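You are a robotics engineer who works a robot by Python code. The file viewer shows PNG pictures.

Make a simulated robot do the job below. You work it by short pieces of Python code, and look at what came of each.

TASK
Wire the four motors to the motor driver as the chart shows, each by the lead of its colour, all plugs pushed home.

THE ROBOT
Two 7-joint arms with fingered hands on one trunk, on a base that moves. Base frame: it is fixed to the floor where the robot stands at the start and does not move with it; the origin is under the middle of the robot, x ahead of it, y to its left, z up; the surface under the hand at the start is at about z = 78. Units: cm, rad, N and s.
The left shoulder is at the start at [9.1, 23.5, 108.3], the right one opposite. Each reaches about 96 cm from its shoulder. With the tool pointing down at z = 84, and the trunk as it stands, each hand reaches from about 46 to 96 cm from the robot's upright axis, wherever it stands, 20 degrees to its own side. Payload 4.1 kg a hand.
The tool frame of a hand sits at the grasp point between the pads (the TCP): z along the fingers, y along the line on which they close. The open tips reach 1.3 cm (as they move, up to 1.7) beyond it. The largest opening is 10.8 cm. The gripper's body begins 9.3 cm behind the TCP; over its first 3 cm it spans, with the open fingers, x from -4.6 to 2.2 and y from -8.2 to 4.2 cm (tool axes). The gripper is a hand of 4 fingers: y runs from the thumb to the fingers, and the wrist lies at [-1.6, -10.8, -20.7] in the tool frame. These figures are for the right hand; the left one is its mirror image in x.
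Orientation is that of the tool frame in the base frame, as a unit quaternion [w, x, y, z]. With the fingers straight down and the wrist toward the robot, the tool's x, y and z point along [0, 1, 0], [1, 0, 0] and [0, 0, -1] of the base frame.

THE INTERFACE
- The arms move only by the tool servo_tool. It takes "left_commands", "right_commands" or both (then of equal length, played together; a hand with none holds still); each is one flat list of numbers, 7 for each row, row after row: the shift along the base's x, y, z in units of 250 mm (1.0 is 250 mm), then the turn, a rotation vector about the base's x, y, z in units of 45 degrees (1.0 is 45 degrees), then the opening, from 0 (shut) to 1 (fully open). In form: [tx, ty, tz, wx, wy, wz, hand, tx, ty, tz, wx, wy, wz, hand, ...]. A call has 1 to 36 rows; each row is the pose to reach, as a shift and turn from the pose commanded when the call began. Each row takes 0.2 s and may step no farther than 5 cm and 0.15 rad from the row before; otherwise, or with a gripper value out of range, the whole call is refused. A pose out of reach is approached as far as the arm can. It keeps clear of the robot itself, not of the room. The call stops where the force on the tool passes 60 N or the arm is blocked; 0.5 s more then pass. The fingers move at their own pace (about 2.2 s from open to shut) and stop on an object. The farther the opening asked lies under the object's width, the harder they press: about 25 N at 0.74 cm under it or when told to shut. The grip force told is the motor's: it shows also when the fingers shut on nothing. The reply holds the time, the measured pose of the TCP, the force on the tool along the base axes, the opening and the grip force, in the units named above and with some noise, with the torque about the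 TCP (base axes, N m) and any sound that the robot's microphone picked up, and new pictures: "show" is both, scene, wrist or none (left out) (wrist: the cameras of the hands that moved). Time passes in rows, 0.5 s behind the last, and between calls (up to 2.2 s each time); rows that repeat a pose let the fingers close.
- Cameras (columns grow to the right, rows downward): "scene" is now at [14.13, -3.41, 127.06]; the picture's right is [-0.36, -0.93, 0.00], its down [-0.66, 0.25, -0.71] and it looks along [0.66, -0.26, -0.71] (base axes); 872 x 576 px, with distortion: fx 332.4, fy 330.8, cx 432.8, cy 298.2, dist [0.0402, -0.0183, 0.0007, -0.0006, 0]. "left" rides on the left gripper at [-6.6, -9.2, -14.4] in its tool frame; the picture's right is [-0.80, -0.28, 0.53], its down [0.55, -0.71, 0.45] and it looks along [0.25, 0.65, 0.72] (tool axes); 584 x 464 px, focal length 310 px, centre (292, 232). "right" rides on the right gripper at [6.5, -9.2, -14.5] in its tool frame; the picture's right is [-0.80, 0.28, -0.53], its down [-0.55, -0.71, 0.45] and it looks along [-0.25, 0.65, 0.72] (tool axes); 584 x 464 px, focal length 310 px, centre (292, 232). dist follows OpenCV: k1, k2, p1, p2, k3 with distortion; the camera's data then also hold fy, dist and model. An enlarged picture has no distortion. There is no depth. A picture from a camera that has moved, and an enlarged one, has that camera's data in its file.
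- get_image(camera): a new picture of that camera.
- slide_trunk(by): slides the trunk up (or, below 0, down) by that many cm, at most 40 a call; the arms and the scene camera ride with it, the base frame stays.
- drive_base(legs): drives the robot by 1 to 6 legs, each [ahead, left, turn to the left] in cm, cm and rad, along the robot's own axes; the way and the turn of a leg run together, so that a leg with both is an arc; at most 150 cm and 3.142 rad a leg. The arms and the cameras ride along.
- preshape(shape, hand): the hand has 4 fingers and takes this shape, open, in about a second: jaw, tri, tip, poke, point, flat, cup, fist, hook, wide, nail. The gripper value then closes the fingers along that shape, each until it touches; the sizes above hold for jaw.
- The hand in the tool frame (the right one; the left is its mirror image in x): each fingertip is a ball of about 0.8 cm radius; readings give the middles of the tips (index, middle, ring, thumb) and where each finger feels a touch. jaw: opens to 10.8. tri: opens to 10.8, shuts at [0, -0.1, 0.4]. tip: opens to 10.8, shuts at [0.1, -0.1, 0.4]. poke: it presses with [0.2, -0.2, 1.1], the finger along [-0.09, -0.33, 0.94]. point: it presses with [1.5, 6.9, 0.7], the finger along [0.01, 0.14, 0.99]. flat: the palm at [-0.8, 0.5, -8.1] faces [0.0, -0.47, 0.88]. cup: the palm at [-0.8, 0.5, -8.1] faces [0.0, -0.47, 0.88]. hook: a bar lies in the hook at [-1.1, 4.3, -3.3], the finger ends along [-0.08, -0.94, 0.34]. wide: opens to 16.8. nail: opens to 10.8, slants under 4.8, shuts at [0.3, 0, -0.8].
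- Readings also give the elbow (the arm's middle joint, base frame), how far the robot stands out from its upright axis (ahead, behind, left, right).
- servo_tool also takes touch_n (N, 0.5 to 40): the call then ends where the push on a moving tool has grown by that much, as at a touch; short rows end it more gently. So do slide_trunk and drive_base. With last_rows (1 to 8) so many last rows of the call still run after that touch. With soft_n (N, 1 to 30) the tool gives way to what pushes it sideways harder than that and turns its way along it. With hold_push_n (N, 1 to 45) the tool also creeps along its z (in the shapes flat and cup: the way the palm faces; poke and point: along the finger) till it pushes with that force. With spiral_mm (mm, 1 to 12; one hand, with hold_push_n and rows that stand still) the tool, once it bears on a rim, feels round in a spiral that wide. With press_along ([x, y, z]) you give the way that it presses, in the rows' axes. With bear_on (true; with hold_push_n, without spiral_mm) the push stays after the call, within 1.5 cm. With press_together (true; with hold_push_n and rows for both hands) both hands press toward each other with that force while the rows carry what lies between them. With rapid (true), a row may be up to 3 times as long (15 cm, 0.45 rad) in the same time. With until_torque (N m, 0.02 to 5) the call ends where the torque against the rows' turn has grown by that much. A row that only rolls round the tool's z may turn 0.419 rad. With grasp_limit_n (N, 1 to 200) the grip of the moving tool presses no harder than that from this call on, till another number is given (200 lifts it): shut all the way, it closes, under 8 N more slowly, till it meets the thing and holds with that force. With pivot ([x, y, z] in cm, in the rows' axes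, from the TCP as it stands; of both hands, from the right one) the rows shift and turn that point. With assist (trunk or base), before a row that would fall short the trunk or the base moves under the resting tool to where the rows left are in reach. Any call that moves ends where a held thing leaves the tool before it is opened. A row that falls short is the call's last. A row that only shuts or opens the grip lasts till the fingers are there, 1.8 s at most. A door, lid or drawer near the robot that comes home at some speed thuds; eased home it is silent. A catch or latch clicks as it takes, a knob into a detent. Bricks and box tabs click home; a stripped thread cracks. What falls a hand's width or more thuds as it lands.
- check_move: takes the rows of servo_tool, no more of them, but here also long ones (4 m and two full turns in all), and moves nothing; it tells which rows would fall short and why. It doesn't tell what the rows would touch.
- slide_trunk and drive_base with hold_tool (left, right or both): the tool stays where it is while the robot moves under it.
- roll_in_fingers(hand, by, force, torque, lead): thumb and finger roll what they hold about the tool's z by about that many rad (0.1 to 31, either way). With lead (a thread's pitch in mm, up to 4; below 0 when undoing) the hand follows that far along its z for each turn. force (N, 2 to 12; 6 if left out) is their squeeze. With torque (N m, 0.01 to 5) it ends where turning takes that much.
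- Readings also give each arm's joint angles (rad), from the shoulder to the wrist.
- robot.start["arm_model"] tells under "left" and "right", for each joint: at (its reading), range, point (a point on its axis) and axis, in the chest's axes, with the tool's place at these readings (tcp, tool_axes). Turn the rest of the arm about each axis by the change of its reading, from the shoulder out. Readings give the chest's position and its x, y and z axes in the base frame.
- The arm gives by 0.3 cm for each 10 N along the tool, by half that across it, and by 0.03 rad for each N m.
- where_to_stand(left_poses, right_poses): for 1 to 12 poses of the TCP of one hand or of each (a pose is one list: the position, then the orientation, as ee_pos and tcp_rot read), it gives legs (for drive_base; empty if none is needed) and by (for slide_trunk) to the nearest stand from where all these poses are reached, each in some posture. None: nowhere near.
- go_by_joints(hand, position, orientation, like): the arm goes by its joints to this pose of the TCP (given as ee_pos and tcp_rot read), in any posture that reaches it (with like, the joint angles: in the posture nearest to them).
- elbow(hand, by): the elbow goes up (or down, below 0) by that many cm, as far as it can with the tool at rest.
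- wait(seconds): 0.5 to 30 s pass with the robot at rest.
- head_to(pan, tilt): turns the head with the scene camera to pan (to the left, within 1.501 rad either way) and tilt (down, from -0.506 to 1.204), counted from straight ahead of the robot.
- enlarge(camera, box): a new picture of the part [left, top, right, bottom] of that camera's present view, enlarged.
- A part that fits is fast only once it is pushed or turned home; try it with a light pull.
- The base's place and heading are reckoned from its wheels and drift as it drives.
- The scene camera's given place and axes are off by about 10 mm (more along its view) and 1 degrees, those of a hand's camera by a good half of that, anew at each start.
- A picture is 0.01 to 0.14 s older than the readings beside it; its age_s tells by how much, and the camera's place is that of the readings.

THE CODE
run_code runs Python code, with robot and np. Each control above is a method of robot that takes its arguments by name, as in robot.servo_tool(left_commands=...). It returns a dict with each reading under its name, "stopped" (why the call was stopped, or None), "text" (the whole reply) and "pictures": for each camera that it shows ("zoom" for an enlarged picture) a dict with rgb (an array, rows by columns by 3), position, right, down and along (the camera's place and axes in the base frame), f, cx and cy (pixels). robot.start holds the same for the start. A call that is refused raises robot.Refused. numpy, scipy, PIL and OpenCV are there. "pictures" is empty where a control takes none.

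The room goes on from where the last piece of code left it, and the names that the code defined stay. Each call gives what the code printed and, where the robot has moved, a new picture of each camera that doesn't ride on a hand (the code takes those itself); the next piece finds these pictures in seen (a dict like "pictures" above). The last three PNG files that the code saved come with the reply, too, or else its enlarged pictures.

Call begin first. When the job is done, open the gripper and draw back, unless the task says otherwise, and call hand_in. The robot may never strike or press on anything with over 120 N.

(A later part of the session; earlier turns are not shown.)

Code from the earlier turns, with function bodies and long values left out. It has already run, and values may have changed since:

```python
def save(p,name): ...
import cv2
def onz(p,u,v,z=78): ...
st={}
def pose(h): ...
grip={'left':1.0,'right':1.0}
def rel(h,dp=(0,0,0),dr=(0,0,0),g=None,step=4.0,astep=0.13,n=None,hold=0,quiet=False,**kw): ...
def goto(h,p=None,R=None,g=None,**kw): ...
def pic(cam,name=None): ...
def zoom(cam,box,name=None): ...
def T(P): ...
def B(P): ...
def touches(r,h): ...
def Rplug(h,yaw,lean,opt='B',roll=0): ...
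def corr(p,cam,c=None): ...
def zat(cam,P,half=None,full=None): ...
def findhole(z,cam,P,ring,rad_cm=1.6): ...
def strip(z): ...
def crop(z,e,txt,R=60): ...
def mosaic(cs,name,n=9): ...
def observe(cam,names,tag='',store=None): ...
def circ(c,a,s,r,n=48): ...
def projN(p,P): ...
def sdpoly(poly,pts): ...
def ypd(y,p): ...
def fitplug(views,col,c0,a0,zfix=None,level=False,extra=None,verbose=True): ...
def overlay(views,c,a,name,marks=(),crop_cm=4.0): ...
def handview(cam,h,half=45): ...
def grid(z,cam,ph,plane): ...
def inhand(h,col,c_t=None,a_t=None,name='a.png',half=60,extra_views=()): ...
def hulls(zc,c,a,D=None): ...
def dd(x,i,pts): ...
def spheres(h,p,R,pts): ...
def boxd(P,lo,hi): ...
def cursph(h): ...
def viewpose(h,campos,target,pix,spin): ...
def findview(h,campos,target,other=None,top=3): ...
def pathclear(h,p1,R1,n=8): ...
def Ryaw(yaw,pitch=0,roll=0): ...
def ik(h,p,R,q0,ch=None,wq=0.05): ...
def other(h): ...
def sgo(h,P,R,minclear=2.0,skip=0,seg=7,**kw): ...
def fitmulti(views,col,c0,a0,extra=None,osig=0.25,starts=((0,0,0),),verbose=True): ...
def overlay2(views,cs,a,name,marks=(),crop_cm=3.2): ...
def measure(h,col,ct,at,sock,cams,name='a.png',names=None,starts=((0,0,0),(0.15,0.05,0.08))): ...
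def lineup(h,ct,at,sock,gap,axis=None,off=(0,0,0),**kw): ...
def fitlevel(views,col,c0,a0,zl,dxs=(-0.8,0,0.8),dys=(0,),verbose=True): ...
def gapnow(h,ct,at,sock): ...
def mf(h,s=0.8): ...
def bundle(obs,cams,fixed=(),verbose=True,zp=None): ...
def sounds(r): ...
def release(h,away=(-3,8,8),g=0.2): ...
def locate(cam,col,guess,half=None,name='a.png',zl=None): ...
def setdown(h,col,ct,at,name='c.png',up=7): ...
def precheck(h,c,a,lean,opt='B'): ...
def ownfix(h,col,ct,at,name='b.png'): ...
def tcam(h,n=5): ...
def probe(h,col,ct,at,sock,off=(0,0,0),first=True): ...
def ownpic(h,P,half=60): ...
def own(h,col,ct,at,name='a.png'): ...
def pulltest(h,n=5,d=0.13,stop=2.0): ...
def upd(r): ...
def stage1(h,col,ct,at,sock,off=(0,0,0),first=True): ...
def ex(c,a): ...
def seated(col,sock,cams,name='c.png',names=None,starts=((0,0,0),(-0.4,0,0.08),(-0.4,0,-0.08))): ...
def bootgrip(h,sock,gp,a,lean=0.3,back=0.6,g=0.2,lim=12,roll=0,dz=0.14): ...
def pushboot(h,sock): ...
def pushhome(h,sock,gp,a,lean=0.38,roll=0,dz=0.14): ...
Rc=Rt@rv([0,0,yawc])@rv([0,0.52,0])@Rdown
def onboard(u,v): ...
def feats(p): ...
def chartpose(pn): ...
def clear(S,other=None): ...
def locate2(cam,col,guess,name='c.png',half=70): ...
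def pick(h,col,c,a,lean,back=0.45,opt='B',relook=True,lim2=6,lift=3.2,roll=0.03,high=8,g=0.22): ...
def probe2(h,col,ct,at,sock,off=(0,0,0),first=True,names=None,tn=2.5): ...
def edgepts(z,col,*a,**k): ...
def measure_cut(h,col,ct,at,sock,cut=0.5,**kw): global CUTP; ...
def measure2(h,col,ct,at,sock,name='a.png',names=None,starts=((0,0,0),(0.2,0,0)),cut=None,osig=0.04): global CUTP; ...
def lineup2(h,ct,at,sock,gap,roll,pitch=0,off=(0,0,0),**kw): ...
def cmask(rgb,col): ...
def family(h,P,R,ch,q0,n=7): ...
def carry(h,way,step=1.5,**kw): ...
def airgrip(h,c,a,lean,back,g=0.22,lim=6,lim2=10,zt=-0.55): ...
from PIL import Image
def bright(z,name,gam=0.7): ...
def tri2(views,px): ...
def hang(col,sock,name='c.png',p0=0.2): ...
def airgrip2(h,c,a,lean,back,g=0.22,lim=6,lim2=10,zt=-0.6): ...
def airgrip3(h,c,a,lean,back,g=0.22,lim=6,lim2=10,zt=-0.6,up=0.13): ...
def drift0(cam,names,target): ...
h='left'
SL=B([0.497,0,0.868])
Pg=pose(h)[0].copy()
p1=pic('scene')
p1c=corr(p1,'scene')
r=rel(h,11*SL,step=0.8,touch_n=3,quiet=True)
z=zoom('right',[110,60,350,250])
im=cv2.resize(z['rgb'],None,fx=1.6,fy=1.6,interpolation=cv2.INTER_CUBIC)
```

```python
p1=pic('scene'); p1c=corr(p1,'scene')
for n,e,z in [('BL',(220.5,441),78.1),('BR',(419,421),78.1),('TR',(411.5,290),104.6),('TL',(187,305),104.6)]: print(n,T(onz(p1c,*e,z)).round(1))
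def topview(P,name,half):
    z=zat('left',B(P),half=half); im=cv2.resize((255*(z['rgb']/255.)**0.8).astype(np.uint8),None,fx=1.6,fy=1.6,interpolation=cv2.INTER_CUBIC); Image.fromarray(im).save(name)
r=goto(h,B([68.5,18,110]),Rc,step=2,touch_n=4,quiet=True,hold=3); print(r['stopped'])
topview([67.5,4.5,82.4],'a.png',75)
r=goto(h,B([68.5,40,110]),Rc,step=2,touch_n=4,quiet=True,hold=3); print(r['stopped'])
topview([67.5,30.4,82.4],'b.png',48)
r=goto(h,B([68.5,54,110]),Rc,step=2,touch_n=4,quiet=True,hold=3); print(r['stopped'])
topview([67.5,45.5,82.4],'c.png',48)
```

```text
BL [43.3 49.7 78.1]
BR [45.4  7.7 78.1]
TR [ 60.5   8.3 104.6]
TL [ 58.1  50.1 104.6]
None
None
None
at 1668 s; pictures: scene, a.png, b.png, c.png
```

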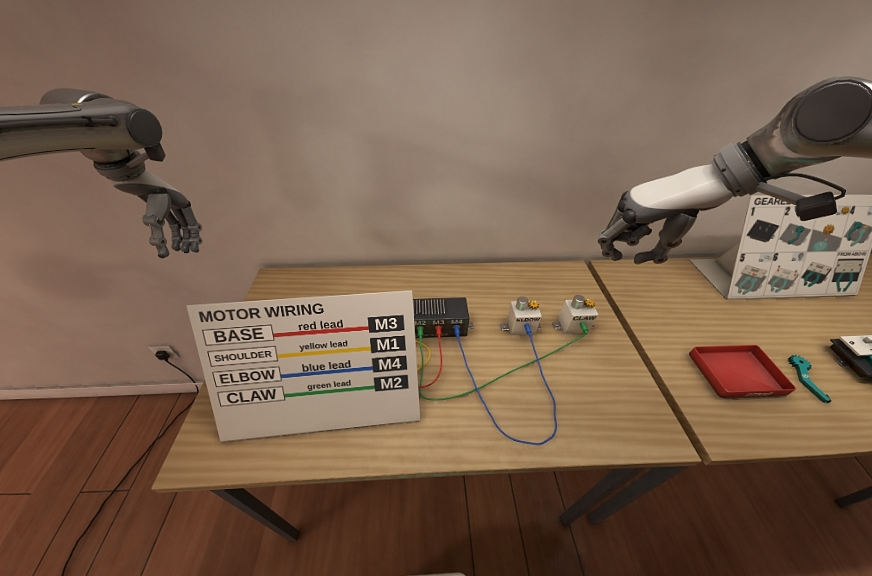

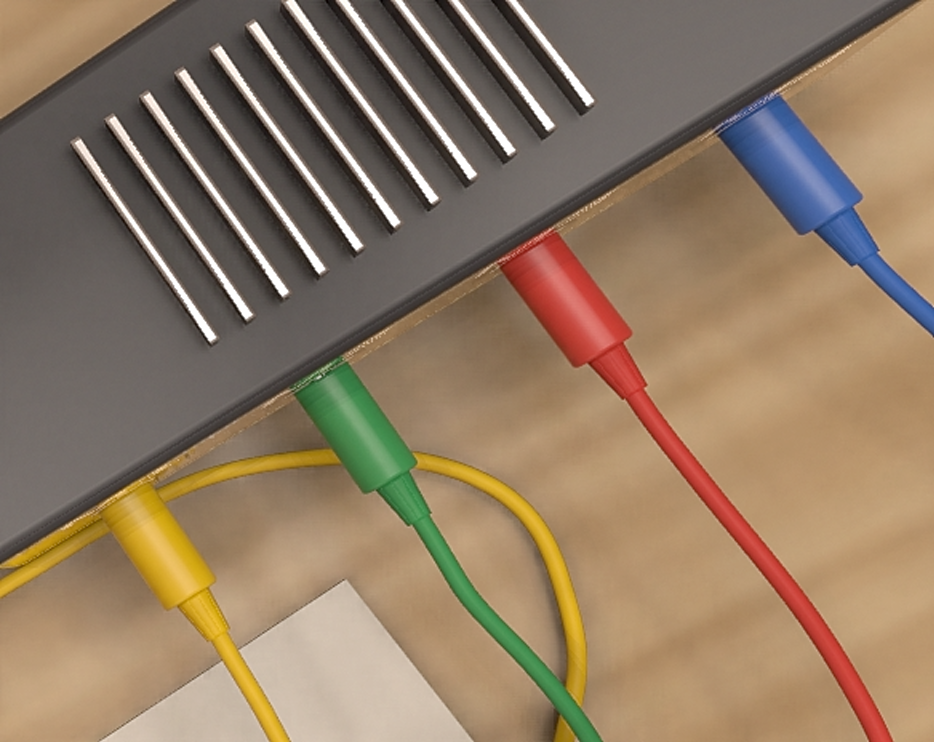

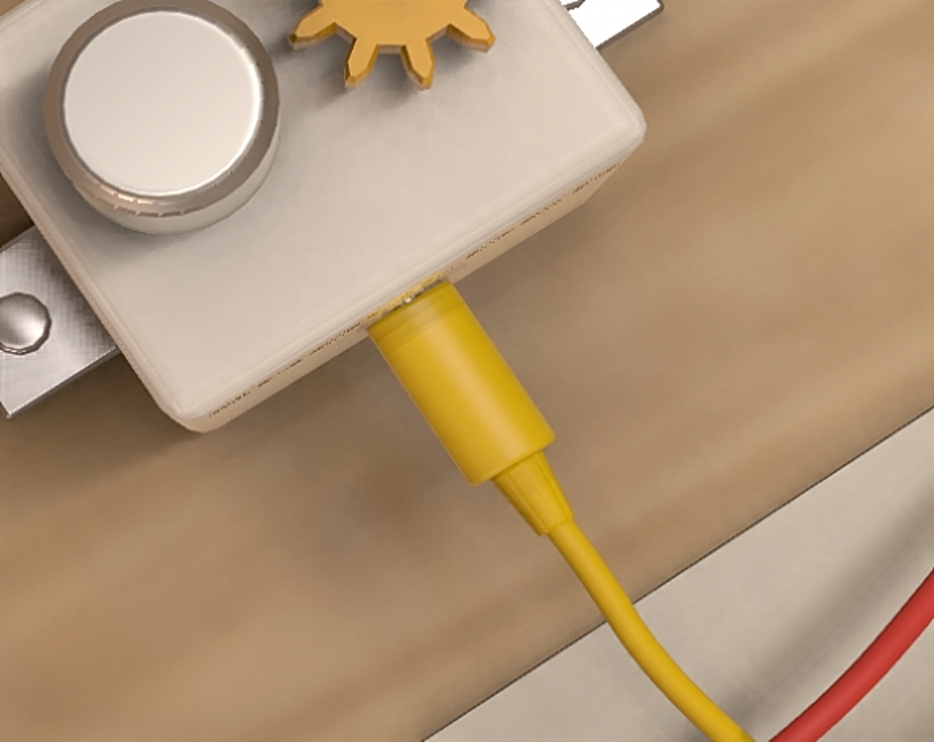

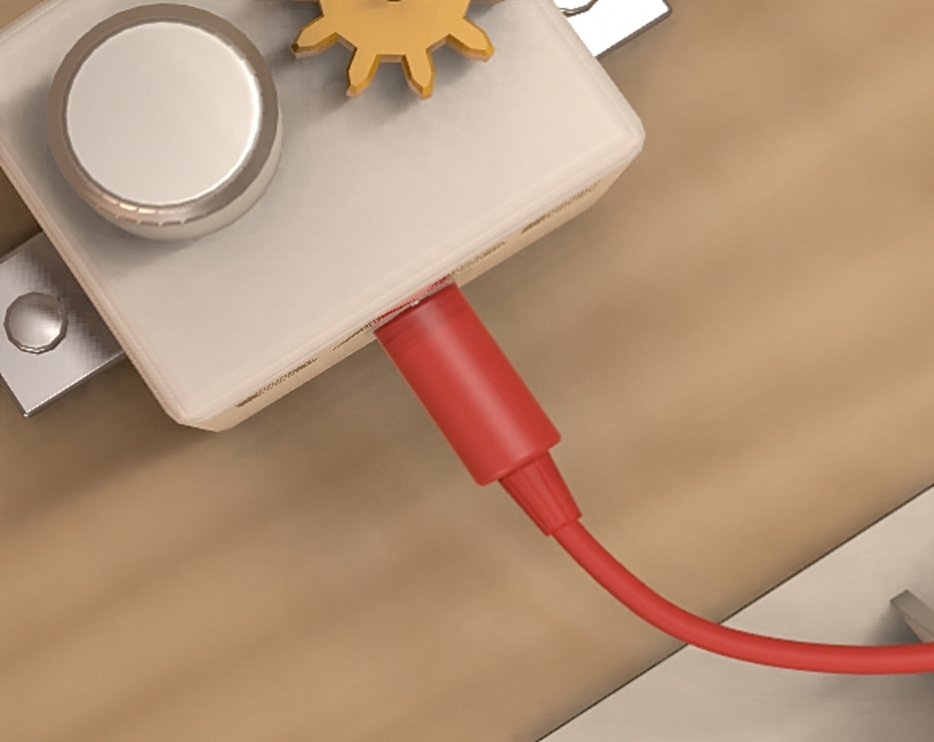

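```python
r=goto('left',B([66,54,122]),Rc,step=3,quiet=True); print(r['stopped'])
r=goto('left',B([50,54,126]),Rc,step=3,quiet=True); print(r['stopped'])
h='right'
def topview(P,name,half):
    z=zat('right',B(P),half=half); im=cv2.resize((255*(z['rgb']/255.)**0.8).astype(np.uint8),None,fx=1.6,fy=1.6,interpolation=cv2.INTER_CUBIC); Image.fromarray(im).save(name)
r=sgo(h,B([68,-30,110]),Rc,minclear=5,hold=3); print(r is not None)
if r is not None:
    topview([67.5,-21.4,82.4],'a.png',48)
    r=sgo(h,B([68,-45,110]),Rc,minclear=5,hold=3); print(r is not None)
    topview([67.5,-36.4,82.4],'b.png',48)
```

```text
None
None
True
True
at 1680 s; pictures: scene, a.png, b.png
```

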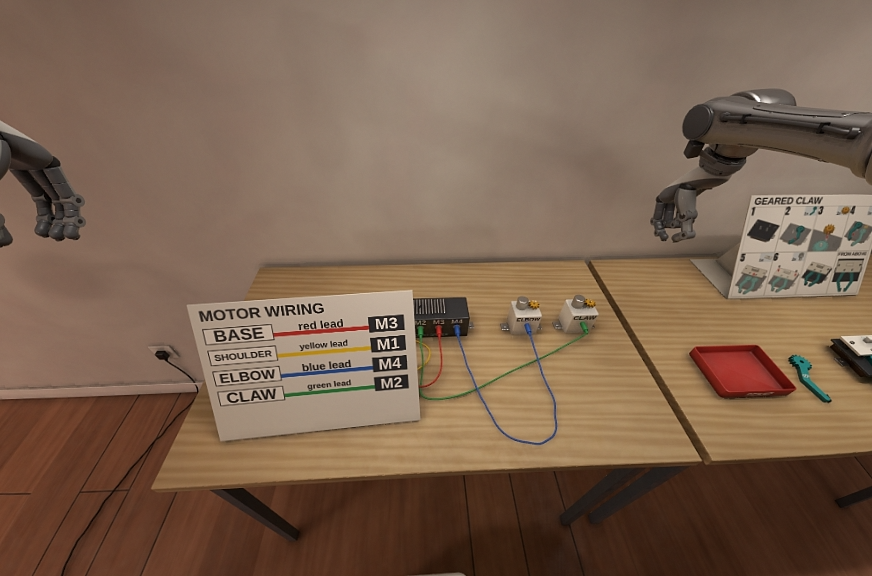

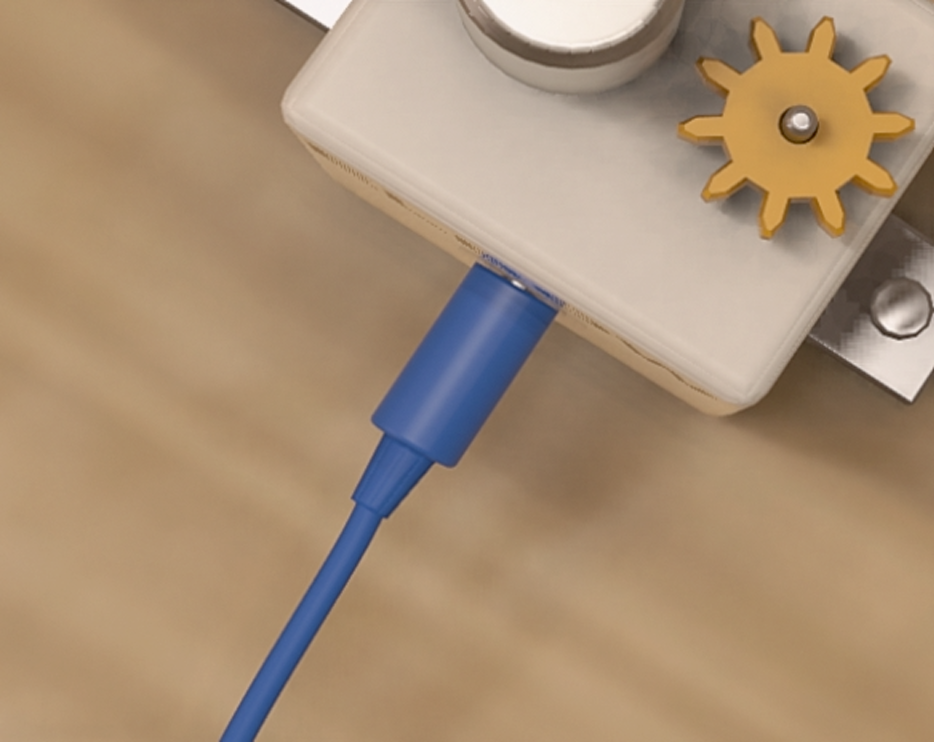

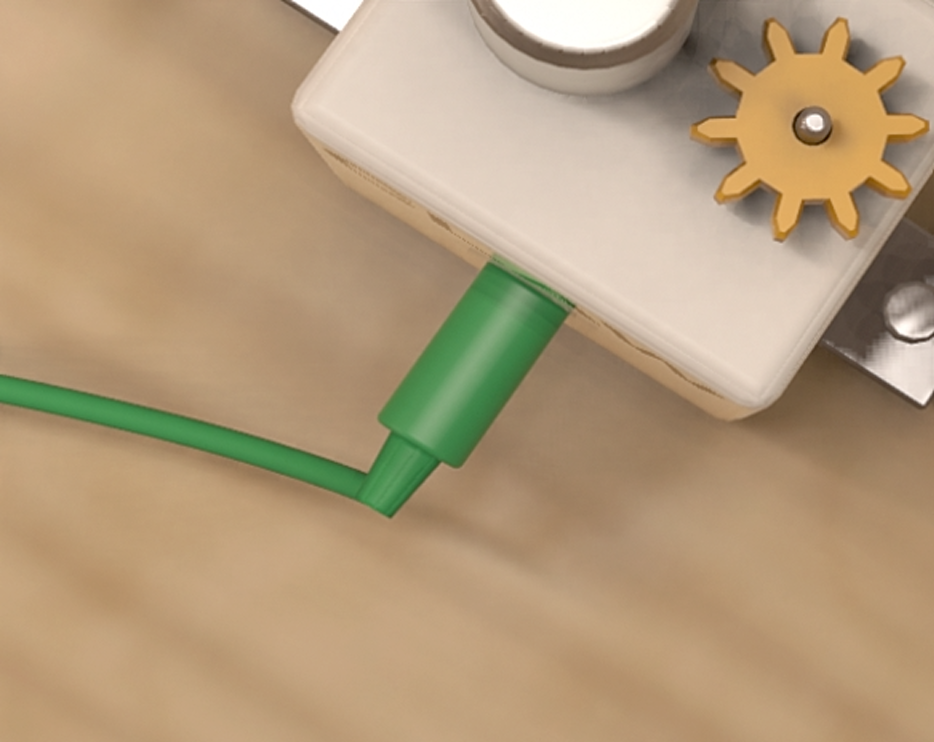

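```python
r=sgo('right',B([52,-34,122]),Rc,minclear=5); print(r is not None)
r=upd(robot.preshape(shape='jaw',hand='right')); grip['right']=1.0
r=rel('right',g=1.0,n=3,quiet=True); r=rel('left',g=1.0,n=6,quiet=True)
r=upd(robot.wait(seconds=3)); sounds(r)
for hh in ('left','right'): print(hh,T(pose(hh)[0]),st[hh+'_gripper_width'],st.get(hh+'_touch'),clear(cursph(hh)).min().round(1))
save(zoom('scene',[180,230,620,520]),'a.png')
```

```text
True
  text: []
left [ 50.095  54.031 125.92 ] 10.5 None 19.8
right [ 52.284 -34.28  121.87 ] 10.77 None 34.0
at 1693 s; pictures: scene, a.png
```

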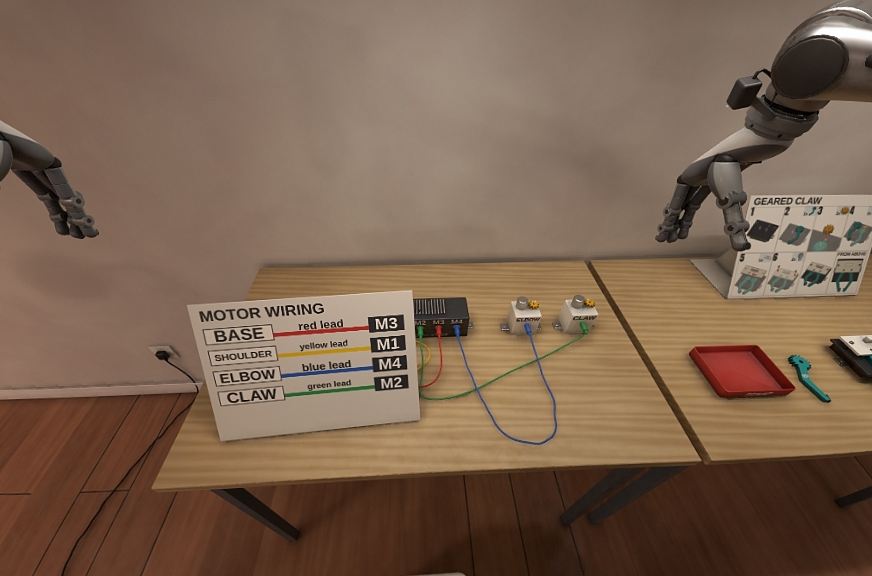

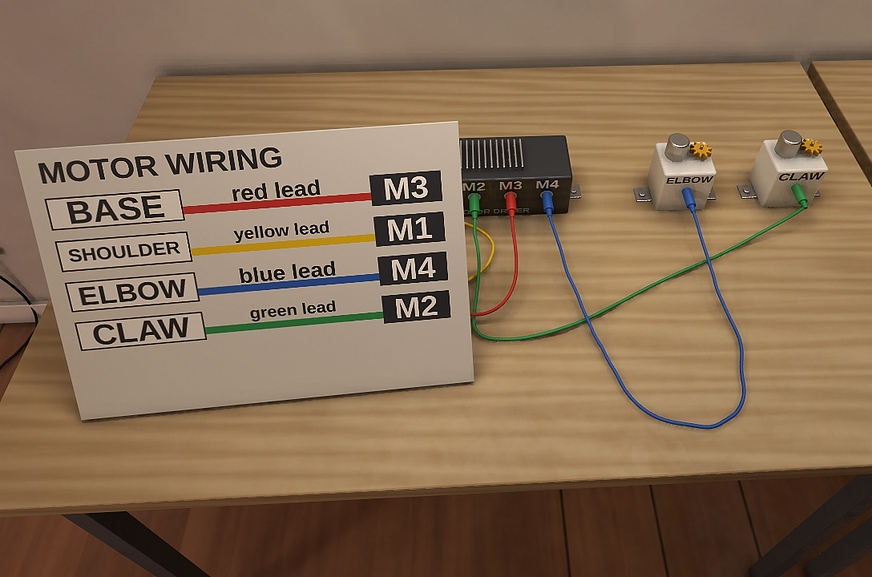

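Request:
hand_in()

```text
Handed in.
```

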